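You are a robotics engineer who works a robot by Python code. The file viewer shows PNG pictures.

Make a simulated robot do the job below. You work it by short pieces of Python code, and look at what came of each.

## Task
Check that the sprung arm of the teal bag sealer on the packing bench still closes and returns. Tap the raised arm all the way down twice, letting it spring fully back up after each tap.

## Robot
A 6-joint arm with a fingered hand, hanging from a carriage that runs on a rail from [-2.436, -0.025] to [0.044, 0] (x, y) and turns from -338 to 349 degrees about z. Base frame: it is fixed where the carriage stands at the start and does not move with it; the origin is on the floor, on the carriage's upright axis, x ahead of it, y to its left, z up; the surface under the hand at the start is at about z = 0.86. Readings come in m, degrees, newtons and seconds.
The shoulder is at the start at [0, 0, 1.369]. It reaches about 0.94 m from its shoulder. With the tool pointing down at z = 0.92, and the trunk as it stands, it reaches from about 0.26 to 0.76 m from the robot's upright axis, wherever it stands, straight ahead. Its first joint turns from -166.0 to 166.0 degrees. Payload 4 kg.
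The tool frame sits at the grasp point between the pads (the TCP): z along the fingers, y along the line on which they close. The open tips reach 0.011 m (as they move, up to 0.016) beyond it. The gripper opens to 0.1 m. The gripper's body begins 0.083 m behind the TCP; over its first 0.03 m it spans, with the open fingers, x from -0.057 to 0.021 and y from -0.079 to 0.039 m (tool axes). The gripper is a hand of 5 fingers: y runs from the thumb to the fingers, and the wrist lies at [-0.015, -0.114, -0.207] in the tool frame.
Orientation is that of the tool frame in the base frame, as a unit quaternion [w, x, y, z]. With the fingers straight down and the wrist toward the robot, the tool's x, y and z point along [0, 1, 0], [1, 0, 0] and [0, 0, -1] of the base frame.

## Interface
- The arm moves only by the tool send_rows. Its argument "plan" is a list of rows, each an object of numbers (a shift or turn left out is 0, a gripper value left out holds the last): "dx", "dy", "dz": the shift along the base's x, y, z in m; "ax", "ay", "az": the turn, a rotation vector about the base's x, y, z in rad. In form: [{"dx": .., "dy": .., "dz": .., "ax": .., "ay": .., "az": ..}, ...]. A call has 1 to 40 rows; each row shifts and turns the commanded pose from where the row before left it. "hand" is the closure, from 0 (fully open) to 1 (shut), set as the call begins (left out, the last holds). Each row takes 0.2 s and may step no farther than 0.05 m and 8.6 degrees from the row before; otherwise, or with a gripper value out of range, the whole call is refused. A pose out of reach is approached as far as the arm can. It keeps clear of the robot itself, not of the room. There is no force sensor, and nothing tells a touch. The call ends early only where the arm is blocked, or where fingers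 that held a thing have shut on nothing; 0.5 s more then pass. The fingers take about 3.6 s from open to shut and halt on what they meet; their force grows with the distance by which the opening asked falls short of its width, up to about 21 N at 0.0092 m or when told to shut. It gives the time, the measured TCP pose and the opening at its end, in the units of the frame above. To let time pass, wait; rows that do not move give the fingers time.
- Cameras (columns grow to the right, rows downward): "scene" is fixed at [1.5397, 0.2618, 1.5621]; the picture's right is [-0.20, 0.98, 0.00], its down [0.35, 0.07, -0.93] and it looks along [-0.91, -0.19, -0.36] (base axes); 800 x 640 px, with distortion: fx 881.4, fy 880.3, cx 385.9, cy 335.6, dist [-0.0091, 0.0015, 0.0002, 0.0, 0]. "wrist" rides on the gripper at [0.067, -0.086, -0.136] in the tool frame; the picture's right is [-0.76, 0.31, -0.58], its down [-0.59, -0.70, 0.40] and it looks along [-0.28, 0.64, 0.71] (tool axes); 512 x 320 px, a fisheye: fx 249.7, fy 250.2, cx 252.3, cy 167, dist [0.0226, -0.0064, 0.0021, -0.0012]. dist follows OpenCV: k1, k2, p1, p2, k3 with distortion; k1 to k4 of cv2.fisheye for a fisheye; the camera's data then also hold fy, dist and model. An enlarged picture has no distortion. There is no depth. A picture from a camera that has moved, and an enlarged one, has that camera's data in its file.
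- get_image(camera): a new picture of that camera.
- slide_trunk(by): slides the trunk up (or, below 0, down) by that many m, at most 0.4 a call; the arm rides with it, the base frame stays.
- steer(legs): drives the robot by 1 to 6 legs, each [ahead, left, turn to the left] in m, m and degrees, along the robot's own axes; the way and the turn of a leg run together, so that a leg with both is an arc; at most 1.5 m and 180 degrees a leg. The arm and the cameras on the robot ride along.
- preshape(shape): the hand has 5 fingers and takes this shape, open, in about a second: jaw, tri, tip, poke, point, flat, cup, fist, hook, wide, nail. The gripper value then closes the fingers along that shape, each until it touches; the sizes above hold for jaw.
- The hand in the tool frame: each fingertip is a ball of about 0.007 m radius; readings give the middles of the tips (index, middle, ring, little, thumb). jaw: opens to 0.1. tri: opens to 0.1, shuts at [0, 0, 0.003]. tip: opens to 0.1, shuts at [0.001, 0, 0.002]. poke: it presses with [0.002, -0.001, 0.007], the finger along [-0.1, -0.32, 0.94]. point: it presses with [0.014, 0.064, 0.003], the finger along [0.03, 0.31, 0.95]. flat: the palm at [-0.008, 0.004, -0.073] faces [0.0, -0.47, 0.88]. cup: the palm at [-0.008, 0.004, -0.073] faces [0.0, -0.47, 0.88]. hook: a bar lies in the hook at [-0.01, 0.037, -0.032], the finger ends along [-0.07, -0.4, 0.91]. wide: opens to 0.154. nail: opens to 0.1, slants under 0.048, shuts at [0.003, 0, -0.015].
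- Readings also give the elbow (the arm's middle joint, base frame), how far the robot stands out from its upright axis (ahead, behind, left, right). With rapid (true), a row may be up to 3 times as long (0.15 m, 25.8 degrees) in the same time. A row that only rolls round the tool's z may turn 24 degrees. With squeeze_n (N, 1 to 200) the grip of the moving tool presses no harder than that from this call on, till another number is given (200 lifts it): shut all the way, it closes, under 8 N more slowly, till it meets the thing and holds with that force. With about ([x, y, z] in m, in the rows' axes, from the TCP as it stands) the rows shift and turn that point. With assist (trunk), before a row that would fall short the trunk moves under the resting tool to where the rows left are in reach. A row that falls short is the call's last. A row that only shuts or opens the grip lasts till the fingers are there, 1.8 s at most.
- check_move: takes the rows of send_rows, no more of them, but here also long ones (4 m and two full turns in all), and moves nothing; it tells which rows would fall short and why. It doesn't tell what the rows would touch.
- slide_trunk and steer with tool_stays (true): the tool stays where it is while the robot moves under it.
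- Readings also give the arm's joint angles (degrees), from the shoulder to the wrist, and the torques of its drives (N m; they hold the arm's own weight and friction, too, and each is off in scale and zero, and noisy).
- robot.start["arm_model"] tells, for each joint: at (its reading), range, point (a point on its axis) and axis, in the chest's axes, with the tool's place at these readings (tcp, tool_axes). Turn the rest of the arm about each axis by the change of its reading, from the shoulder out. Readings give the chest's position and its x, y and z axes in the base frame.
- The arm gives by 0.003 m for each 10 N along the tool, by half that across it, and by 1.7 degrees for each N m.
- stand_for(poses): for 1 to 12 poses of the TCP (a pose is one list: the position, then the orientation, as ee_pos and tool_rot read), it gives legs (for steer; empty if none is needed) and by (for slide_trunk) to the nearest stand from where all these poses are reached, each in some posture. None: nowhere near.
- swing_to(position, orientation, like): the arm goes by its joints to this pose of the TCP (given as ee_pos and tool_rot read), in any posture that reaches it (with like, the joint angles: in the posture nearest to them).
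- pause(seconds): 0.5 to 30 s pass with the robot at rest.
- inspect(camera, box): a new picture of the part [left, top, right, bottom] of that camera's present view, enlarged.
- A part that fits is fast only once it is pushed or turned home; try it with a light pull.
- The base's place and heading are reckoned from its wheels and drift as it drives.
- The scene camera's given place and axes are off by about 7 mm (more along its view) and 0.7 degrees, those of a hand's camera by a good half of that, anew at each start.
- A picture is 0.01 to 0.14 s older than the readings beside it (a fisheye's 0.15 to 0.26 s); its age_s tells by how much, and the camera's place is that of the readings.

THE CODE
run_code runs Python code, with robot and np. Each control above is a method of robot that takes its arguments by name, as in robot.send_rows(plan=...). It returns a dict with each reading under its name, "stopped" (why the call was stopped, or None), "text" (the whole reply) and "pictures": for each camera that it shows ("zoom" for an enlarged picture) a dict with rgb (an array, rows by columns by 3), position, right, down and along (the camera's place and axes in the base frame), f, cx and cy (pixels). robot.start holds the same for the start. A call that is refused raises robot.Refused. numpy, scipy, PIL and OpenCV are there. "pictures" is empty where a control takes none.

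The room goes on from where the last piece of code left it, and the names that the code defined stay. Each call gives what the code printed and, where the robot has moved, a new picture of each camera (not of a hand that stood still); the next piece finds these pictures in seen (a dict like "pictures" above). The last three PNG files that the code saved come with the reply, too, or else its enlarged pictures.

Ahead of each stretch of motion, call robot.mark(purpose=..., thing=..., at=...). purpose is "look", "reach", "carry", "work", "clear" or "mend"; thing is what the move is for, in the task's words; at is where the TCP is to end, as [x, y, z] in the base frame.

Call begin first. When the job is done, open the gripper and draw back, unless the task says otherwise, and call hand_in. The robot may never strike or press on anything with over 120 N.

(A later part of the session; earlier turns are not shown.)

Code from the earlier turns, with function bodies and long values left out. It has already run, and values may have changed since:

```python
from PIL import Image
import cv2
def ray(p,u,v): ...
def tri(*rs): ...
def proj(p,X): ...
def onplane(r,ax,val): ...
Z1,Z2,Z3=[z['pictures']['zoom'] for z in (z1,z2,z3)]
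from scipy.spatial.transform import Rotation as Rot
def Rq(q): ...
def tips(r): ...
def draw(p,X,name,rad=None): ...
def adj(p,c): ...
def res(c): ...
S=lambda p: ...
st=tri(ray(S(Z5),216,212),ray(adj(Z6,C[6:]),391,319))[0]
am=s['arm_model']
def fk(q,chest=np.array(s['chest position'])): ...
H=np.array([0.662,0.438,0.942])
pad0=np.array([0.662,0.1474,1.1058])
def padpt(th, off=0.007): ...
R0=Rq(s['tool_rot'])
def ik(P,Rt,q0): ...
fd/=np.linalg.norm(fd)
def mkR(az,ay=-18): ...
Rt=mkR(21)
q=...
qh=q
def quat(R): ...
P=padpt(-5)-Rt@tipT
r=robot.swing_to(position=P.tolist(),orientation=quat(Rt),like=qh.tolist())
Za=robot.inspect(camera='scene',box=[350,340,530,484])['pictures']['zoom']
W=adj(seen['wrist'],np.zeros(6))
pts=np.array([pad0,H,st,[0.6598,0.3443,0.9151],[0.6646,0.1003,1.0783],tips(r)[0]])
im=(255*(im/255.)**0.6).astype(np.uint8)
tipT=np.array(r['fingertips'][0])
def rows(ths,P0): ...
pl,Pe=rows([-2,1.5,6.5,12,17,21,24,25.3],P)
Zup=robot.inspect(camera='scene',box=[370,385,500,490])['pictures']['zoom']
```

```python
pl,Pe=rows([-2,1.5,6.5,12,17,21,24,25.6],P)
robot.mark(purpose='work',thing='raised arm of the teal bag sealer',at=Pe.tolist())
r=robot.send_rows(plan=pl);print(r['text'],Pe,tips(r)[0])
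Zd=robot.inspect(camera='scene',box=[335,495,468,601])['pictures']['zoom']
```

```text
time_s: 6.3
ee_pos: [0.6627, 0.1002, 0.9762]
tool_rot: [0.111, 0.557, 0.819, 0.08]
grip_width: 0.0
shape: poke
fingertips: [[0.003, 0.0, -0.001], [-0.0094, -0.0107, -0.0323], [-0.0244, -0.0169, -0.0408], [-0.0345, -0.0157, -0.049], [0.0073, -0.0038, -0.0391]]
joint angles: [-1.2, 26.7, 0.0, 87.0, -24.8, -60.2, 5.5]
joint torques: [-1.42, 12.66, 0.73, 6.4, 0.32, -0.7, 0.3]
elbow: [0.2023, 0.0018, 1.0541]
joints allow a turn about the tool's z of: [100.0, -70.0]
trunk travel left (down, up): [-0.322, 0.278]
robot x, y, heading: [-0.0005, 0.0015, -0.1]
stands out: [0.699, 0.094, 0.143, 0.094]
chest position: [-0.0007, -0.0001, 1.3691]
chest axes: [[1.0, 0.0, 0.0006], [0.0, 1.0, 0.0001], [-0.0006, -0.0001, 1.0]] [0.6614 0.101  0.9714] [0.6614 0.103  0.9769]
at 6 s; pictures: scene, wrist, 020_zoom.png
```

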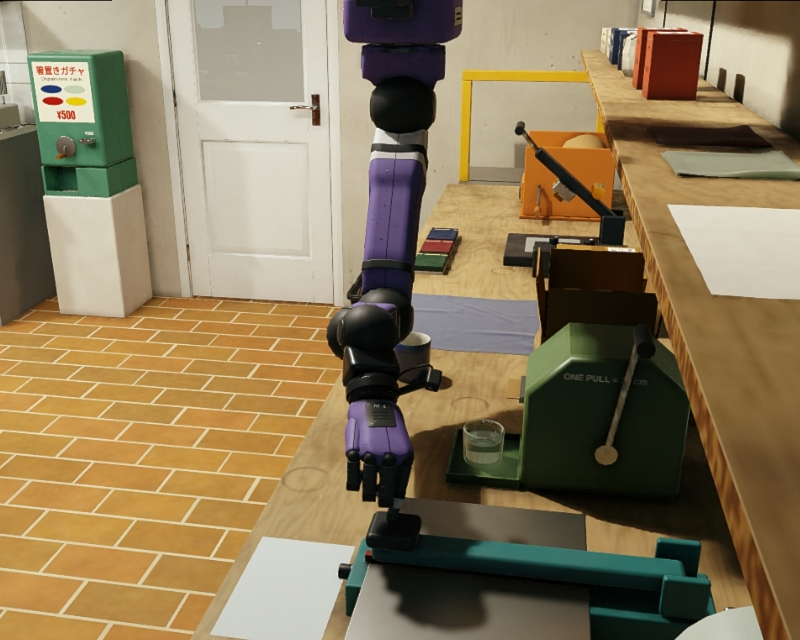

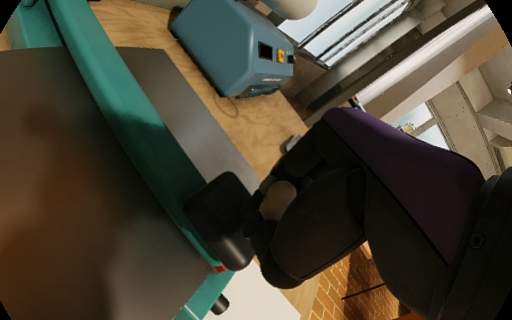

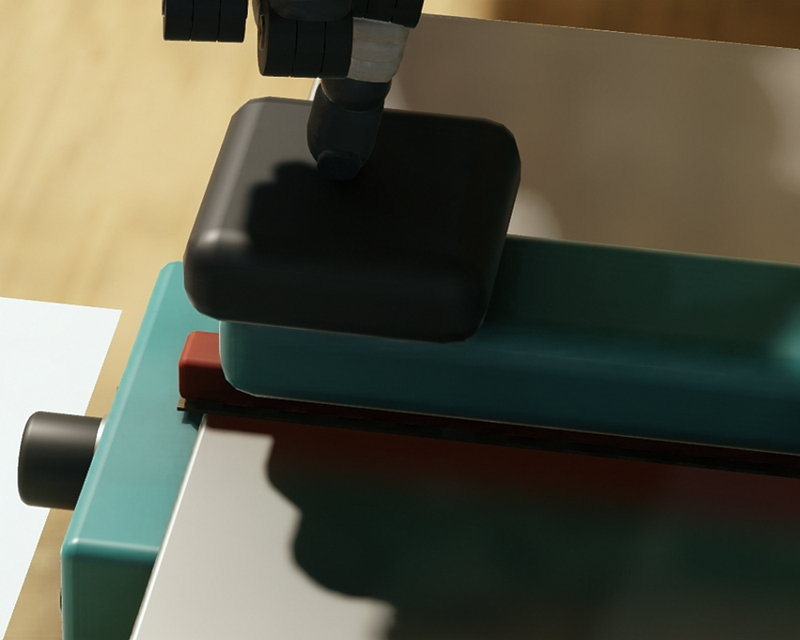

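```python
pl,Pe2=rows([26.3],Pe)
robot.mark(purpose='work',thing='raised arm of the teal bag sealer',at=Pe2.tolist())
r=robot.send_rows(plan=pl);print(r['text'],Pe2,tips(r)[0])
Zd2=robot.inspect(camera='scene',box=[335,495,468,601])['pictures']['zoom']
cr=lambda z:cv2.resize((255*(z['rgb'][310:440,150:310]/255.)**0.6).astype(np.uint8),None,fx=4,fy=4,interpolation=cv2.INTER_CUBIC)
Image.fromarray(np.hstack([cr(Zd),cr(Zd2)])).save('a.png')
```

```text
time_s: 7.0
ee_pos: [0.6642, 0.102, 0.9762]
tool_rot: [0.114, 0.558, 0.818, 0.082]
grip_width: 0.0
shape: poke
fingertips: [[0.0024, -0.0009, -0.0018], [-0.0094, -0.0107, -0.0323], [-0.0244, -0.0169, -0.0408], [-0.0345, -0.0157, -0.049], [0.0073, -0.0038, -0.0391]]
joint angles: [-1.2, 26.6, 0.0, 86.8, -24.6, -59.7, 5.2]
joint torques: [-1.16, 9.08, 0.56, 3.82, 0.17, -1.71, 0.26]
elbow: [0.2023, 0.0018, 1.0541]
joints allow a turn about the tool's z of: [100.0, -70.0]
trunk travel left (down, up): [-0.322, 0.278]
robot x, y, heading: [-0.0005, 0.0015, -0.1]
stands out: [0.701, 0.094, 0.143, 0.094]
chest position: [0.0011, -0.0001, 1.3683]
chest axes: [[1.0, 0.0, 0.0009], [0.0, 1.0, 0.0003], [-0.0009, -0.0003, 1.0]] [0.6614 0.1007 0.9673] [0.6621 0.1039 0.9775]
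at 7 s; pictures: scene, wrist, a.png
```

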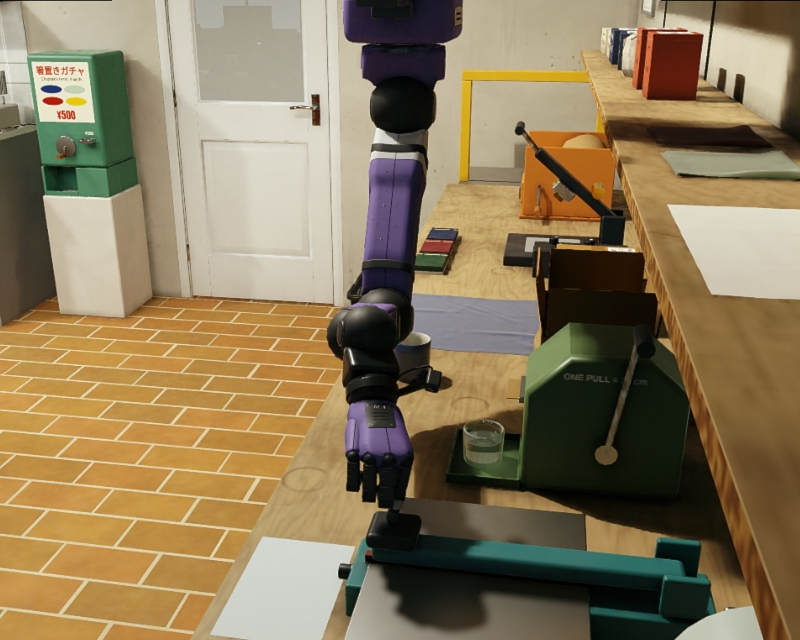

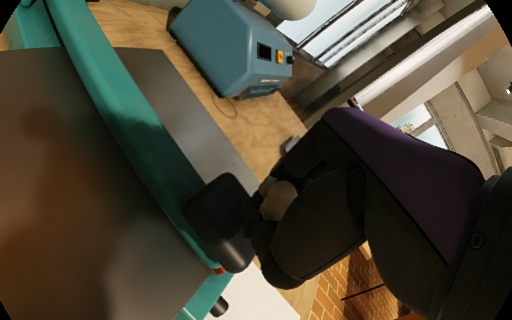

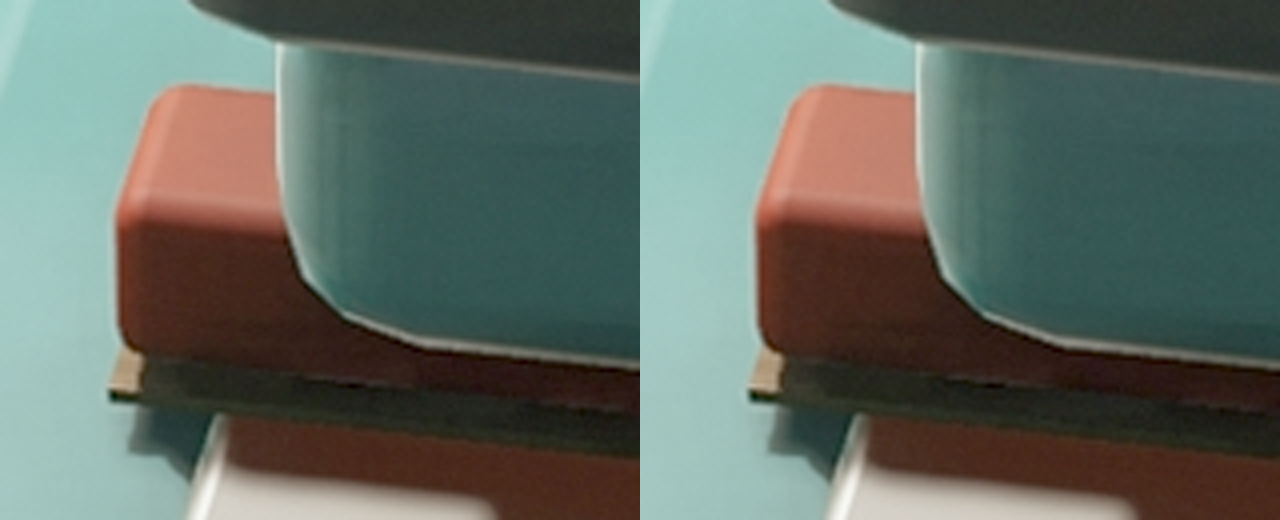

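```python
pl,Pu=rows([22,15,7.5,0.5,-4],Pe2)
robot.mark(purpose='clear',thing='raised arm of the teal bag sealer',at=Pu.tolist())
r=robot.send_rows(plan=pl);print(r['text'],Pu,tips(r)[0])
Zu1=robot.inspect(camera='scene',box=[370,385,500,490])['pictures']['zoom']
def redc(z):
    a=z['rgb'][280:440,60:170].astype(float);m=(a[...,0]>2*a[...,1])&(a[...,0]>40)
    return np.argwhere(m).mean(0),m.sum()
print(redc(Z3),redc(Zup),redc(Zu1))
Image.fromarray(np.hstack([Zup['rgb'],Zu1['rgb']])).save('a.png')
```

```text
time_s: 8.6
ee_pos: [0.6617, 0.1595, 1.1336]
tool_rot: [0.11, 0.558, 0.819, 0.076]
grip_width: 0.0
shape: poke
fingertips: [[0.0044, -0.001, -0.0011], [-0.0094, -0.0107, -0.0323], [-0.0244, -0.0169, -0.0408], [-0.0345, -0.0157, -0.049], [0.0063, -0.0031, -0.0395]]
joint angles: [-3.8, 44.1, 0.0, 91.1, -60.0, -78.5, 44.7]
joint torques: [-2.47, 22.48, 0.17, 9.1, 1.12, 0.41, 0.45]
elbow: [0.2828, 0.0196, 1.129]
joints allow a turn about the tool's z of: [0.0, -20.0]
trunk travel left (down, up): [-0.322, 0.278]
robot x, y, heading: [-0.0005, 0.0015, -0.1]
stands out: [0.699, 0.094, 0.201, 0.094]
chest position: [0.0, 0.0001, 1.3672]
chest axes: [[1.0, 0.0, 0.0], [0.0, 1.0, 0.0], [0.0, 0.0, 1.0]] [0.6614 0.1588 1.132 ] [0.659  0.1632 1.134 ]
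(array([95.4055, 75.7493]), np.int64(4663)) (array([95.831 , 76.1506]), np.int64(4674)) (array([95.8276, 76.1348]), np.int64(4681))
at 9 s; pictures: scene, wrist, a.png
```

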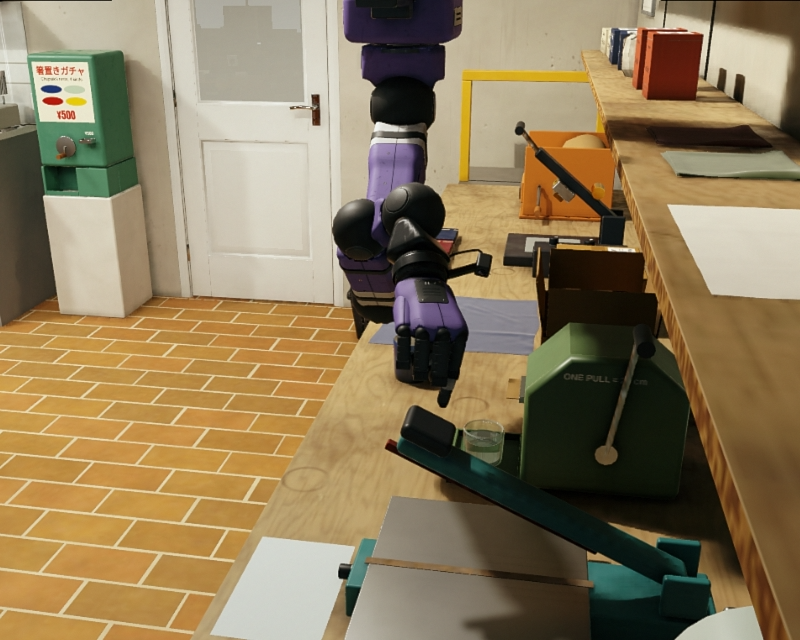

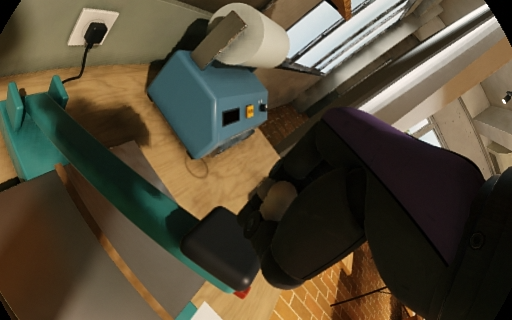

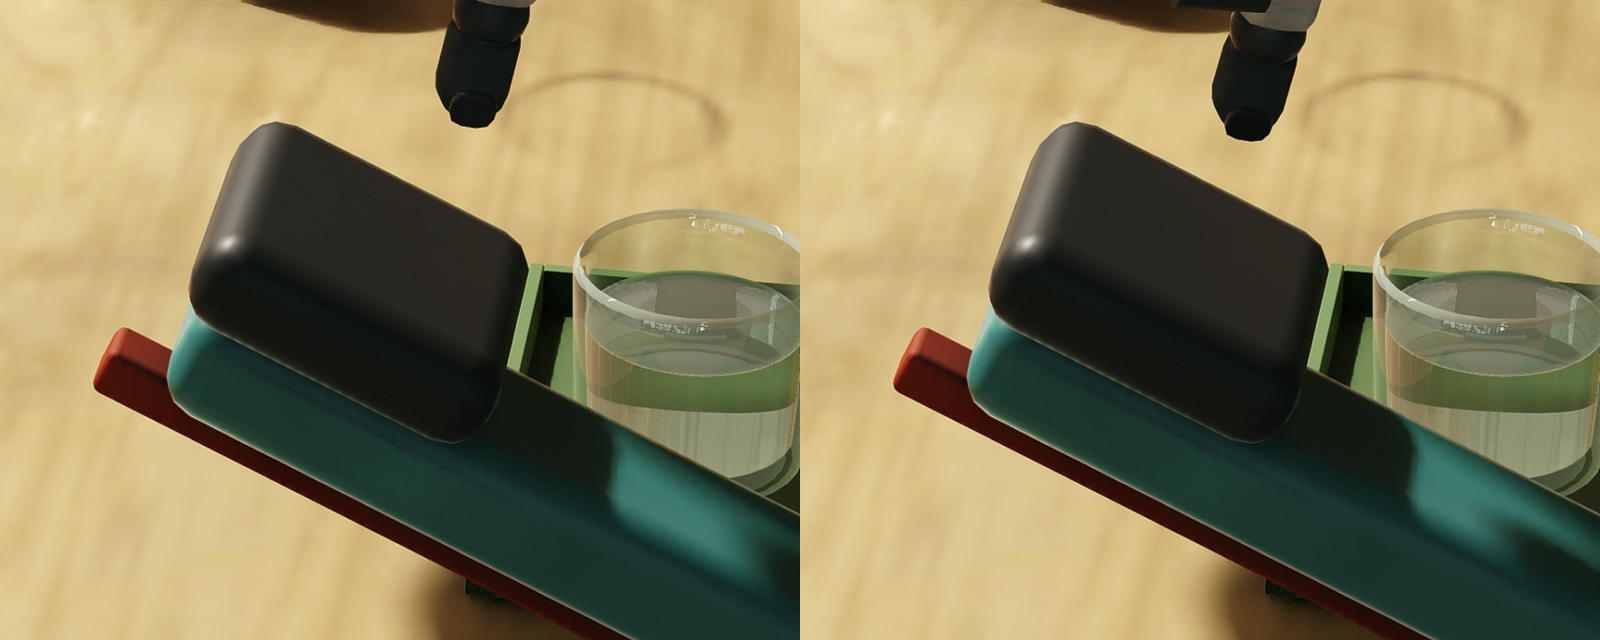

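```python
pl,Pe3=rows([-1.5,2,7,12.5,17.5,21.5,24.5,26.3],Pu)
robot.mark(purpose='work',thing='raised arm of the teal bag sealer',at=Pe3.tolist())
r=robot.send_rows(plan=pl);print(r['text'],Pe3,tips(r)[0])
Zd3=robot.inspect(camera='scene',box=[335,495,468,601])['pictures']['zoom']
Image.fromarray(np.hstack([cr(Zd2),cr(Zd3)])).save('a.png')
```

```text
time_s: 10.6
ee_pos: [0.6646, 0.1032, 0.977]
tool_rot: [0.113, 0.557, 0.819, 0.083]
grip_width: 0.0
shape: poke
fingertips: [[0.0026, 0.0004, -0.0004], [-0.0094, -0.0107, -0.0323], [-0.0244, -0.0169, -0.0408], [-0.0345, -0.0157, -0.049], [0.0063, -0.0031, -0.0395]]
joint angles: [-1.4, 26.8, 0.0, 86.5, -24.4, -59.7, 5.1]
joint torques: [0.34, 9.78, 0.53, 4.03, 0.52, -1.62, 0.2]
elbow: [0.2032, 0.0038, 1.0555]
joints allow a turn about the tool's z of: [100.0, -70.0]
trunk travel left (down, up): [-0.322, 0.278]
robot x, y, heading: [-0.0005, 0.0015, -0.1]
stands out: [0.702, 0.094, 0.144, 0.094]
chest position: [0.0002, -0.0002, 1.3684]
chest axes: [[1.0, 0.0001, 0.0007], [-0.0001, 1.0, 0.0005], [-0.0007, -0.0005, 1.0]] [0.6614 0.1007 0.9673] [0.6639 0.1058 0.9772]
at 11 s; pictures: scene, wrist, a.png
```

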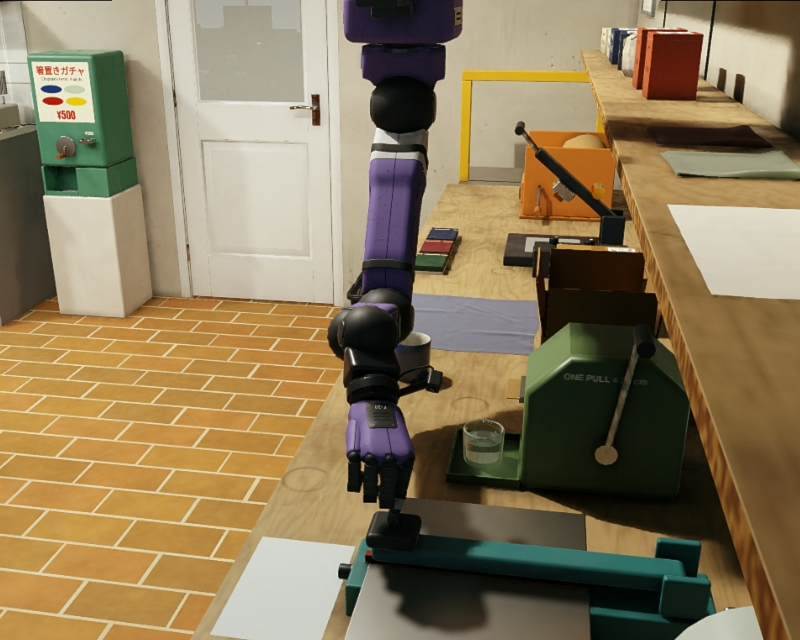

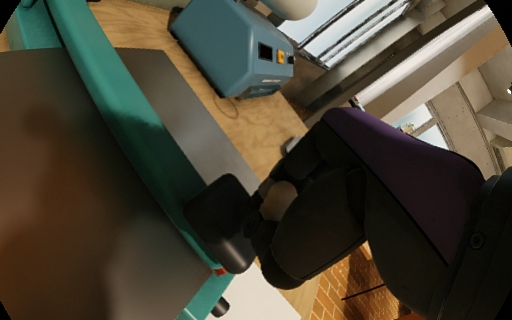

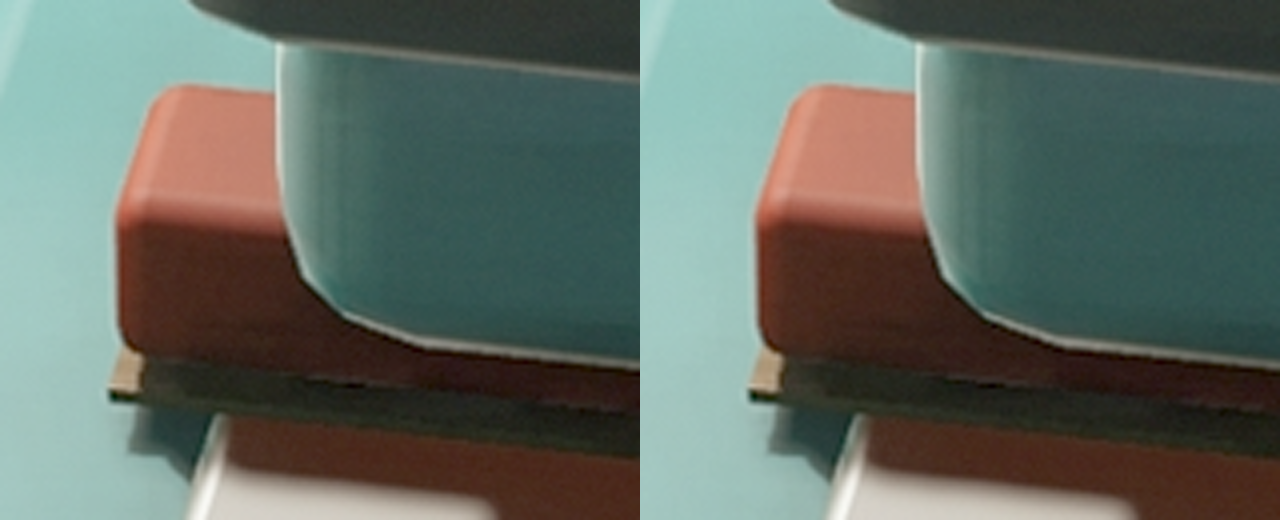

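```python
pl,Pu=rows([22,15,7.5,0.5,-4],Pe3)
qa=np.array([-3.8,44.1,0,91.1,-60,-78.5,44.7]);p0,Ra,_=fk(qa);Pend=Pu.copy()
for d1,d2 in [(0,3),(1.5,6),(4,8.5),(7,10.5),(9.5,11.7),(11,12.2)]:
    p1,Rb,_=fk(qa+np.array([d1,d2,0,d1*0.3,0,d2*0.3,0]))
    d=p1-p0;a=Rot.from_matrix(Rb@Ra.T).as_rotvec();p0,Ra=p1,Rb
    d*=min(1,0.049/np.linalg.norm(d));assert d[2]>0
    Pend+=d;pl.append(dict(zip(('dx','dy','dz','ax','ay','az'),map(float,np.r_[d,a]))))
robot.mark(purpose='clear',thing='raised arm of the teal bag sealer',at=Pend.tolist())
r=robot.send_rows(plan=pl,hand=0);print(r['text'],Pend)
Zu2=robot.inspect(camera='scene',box=[370,385,500,490])['pictures']['zoom']
print(redc(Z3),redc(Zu2))
```

```text
time_s: 13.3
ee_pos: [0.7092, 0.0392, 1.308]
tool_rot: [0.23, 0.598, 0.751, 0.163]
grip_width: 0.0
shape: poke
fingertips: [[0.0026, 0.0004, -0.0004], [-0.0094, -0.0107, -0.0323], [-0.0244, -0.0169, -0.0408], [-0.0345, -0.0157, -0.049], [0.0063, -0.0031, -0.0395]]
joint angles: [7.2, 56.0, 0.0, 94.8, -60.6, -74.8, 45.2]
joint torques: [-2.26, 24.05, 0.3, 7.68, 1.37, 0.27, 0.44]
elbow: [0.3257, -0.0392, 1.1932]
joints allow a turn about the tool's z of: [0.0, -20.0]
trunk travel left (down, up): [-0.322, 0.278]
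robot x, y, heading: [-0.0005, 0.0015, -0.1]
stands out: [0.735, 0.094, 0.104, 0.117]
chest position: [-0.0003, -0.0006, 1.3681]
chest axes: [[1.0, 0.0, 0.0001], [0.0, 1.0, -0.0001], [-0.0001, 0.0001, 1.0]] [0.7108 0.0385 1.3083]
(array([95.4055, 75.7493]), np.int64(4663)) (array([96.4384, 73.0822]), np.int64(4354))
at 13 s; pictures: scene, wrist, 032_zoom.png
```

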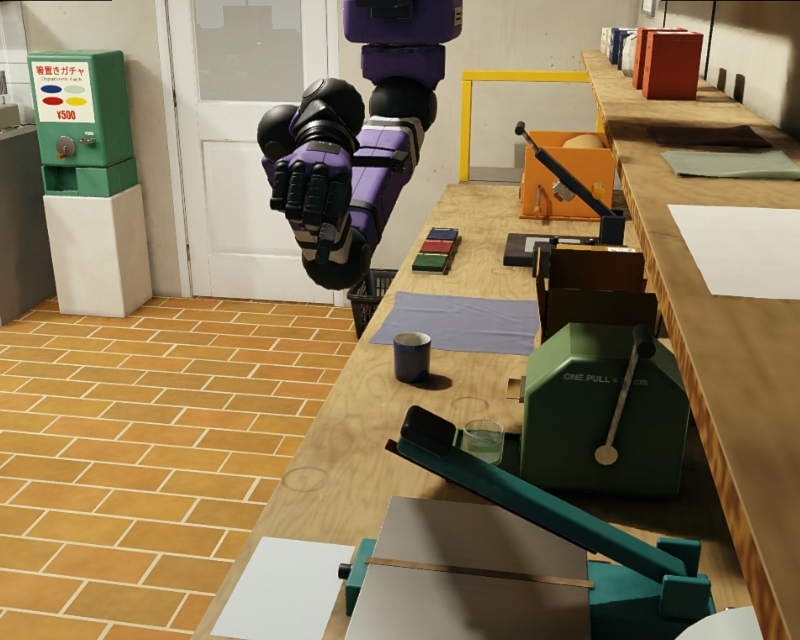

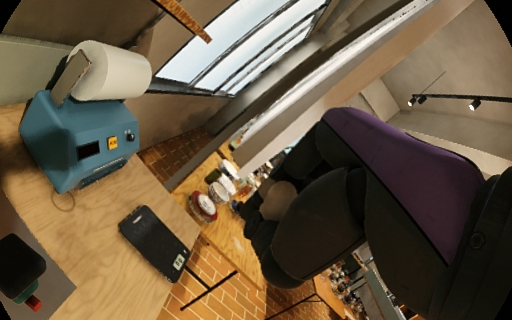

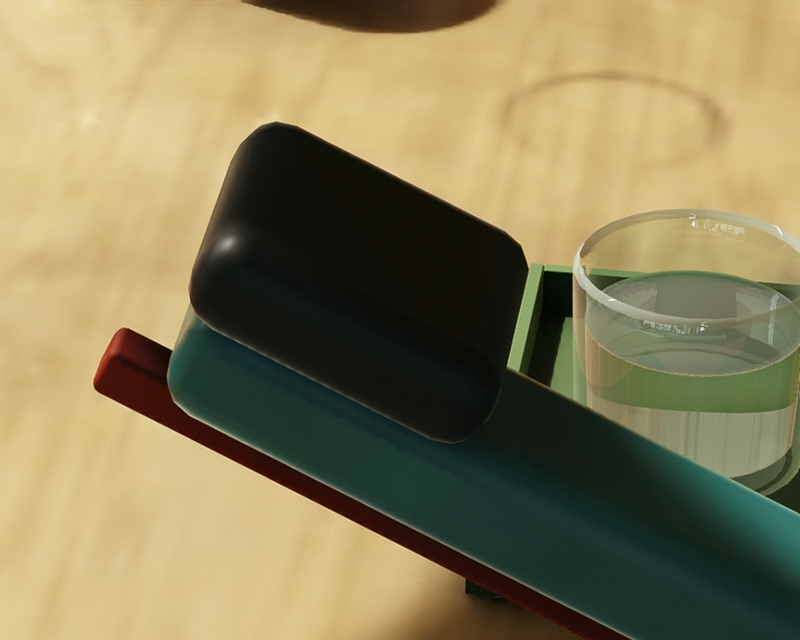

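```python
robot.mark(purpose='clear',thing='raised arm of the teal bag sealer',at=list(r['ee_pos']))
r=robot.preshape(shape='jaw');print(r['text'])
```

```text
time_s: 14.2
ee_pos: [0.7091, 0.0397, 1.3076]
tool_rot: [0.231, 0.599, 0.75, 0.161]
grip_width: 0.0956
shape: jaw
fingertips: [[0.0062, 0.0527, 0.0005], [-0.0111, 0.0546, 0.0042], [-0.0273, 0.0522, 0.0003], [-0.0434, 0.0425, -0.0163], [0.001, -0.0553, 0.0029]]
joint angles: [7.1, 55.9, 0.0, 94.8, -60.5, -74.9, 45.1]
joint torques: [-2.21, 24.04, 0.25, 8.05, 1.29, 0.44, 0.44]
elbow: [0.3278, -0.0413, 1.1908]
trunk travel left (down, up): [-0.322, 0.278]
robot x, y, heading: [-0.0005, 0.0015, -0.1]
stands out: [0.769, 0.094, 0.104, 0.116]
chest position: [0.0005, 0.0002, 1.3676]
chest axes: [[1.0, 0.0, 0.0], [0.0, 1.0, 0.0], [0.0, 0.0, 1.0]]
at 14 s; pictures: scene, wrist
```

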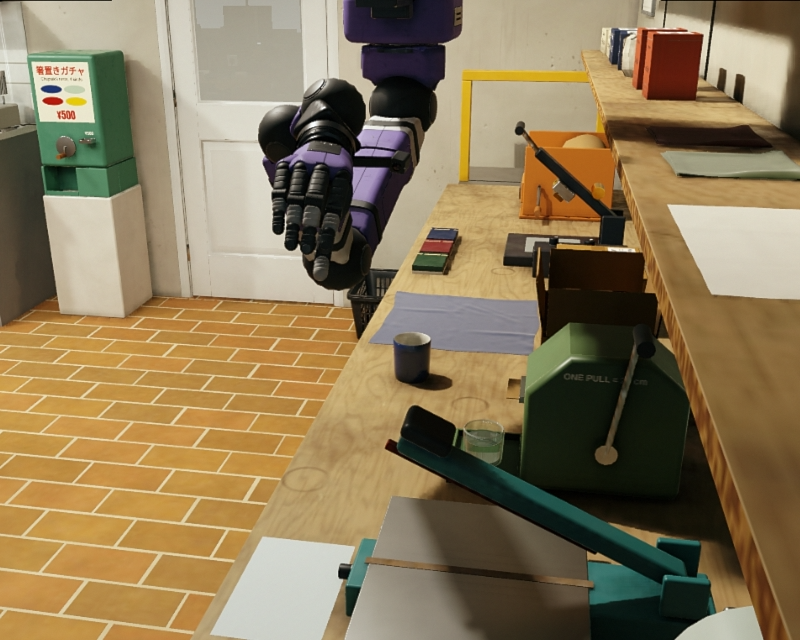

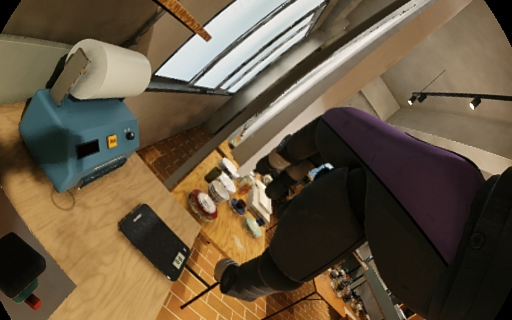

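Request:
hand_in()

```text
Handed in.
```

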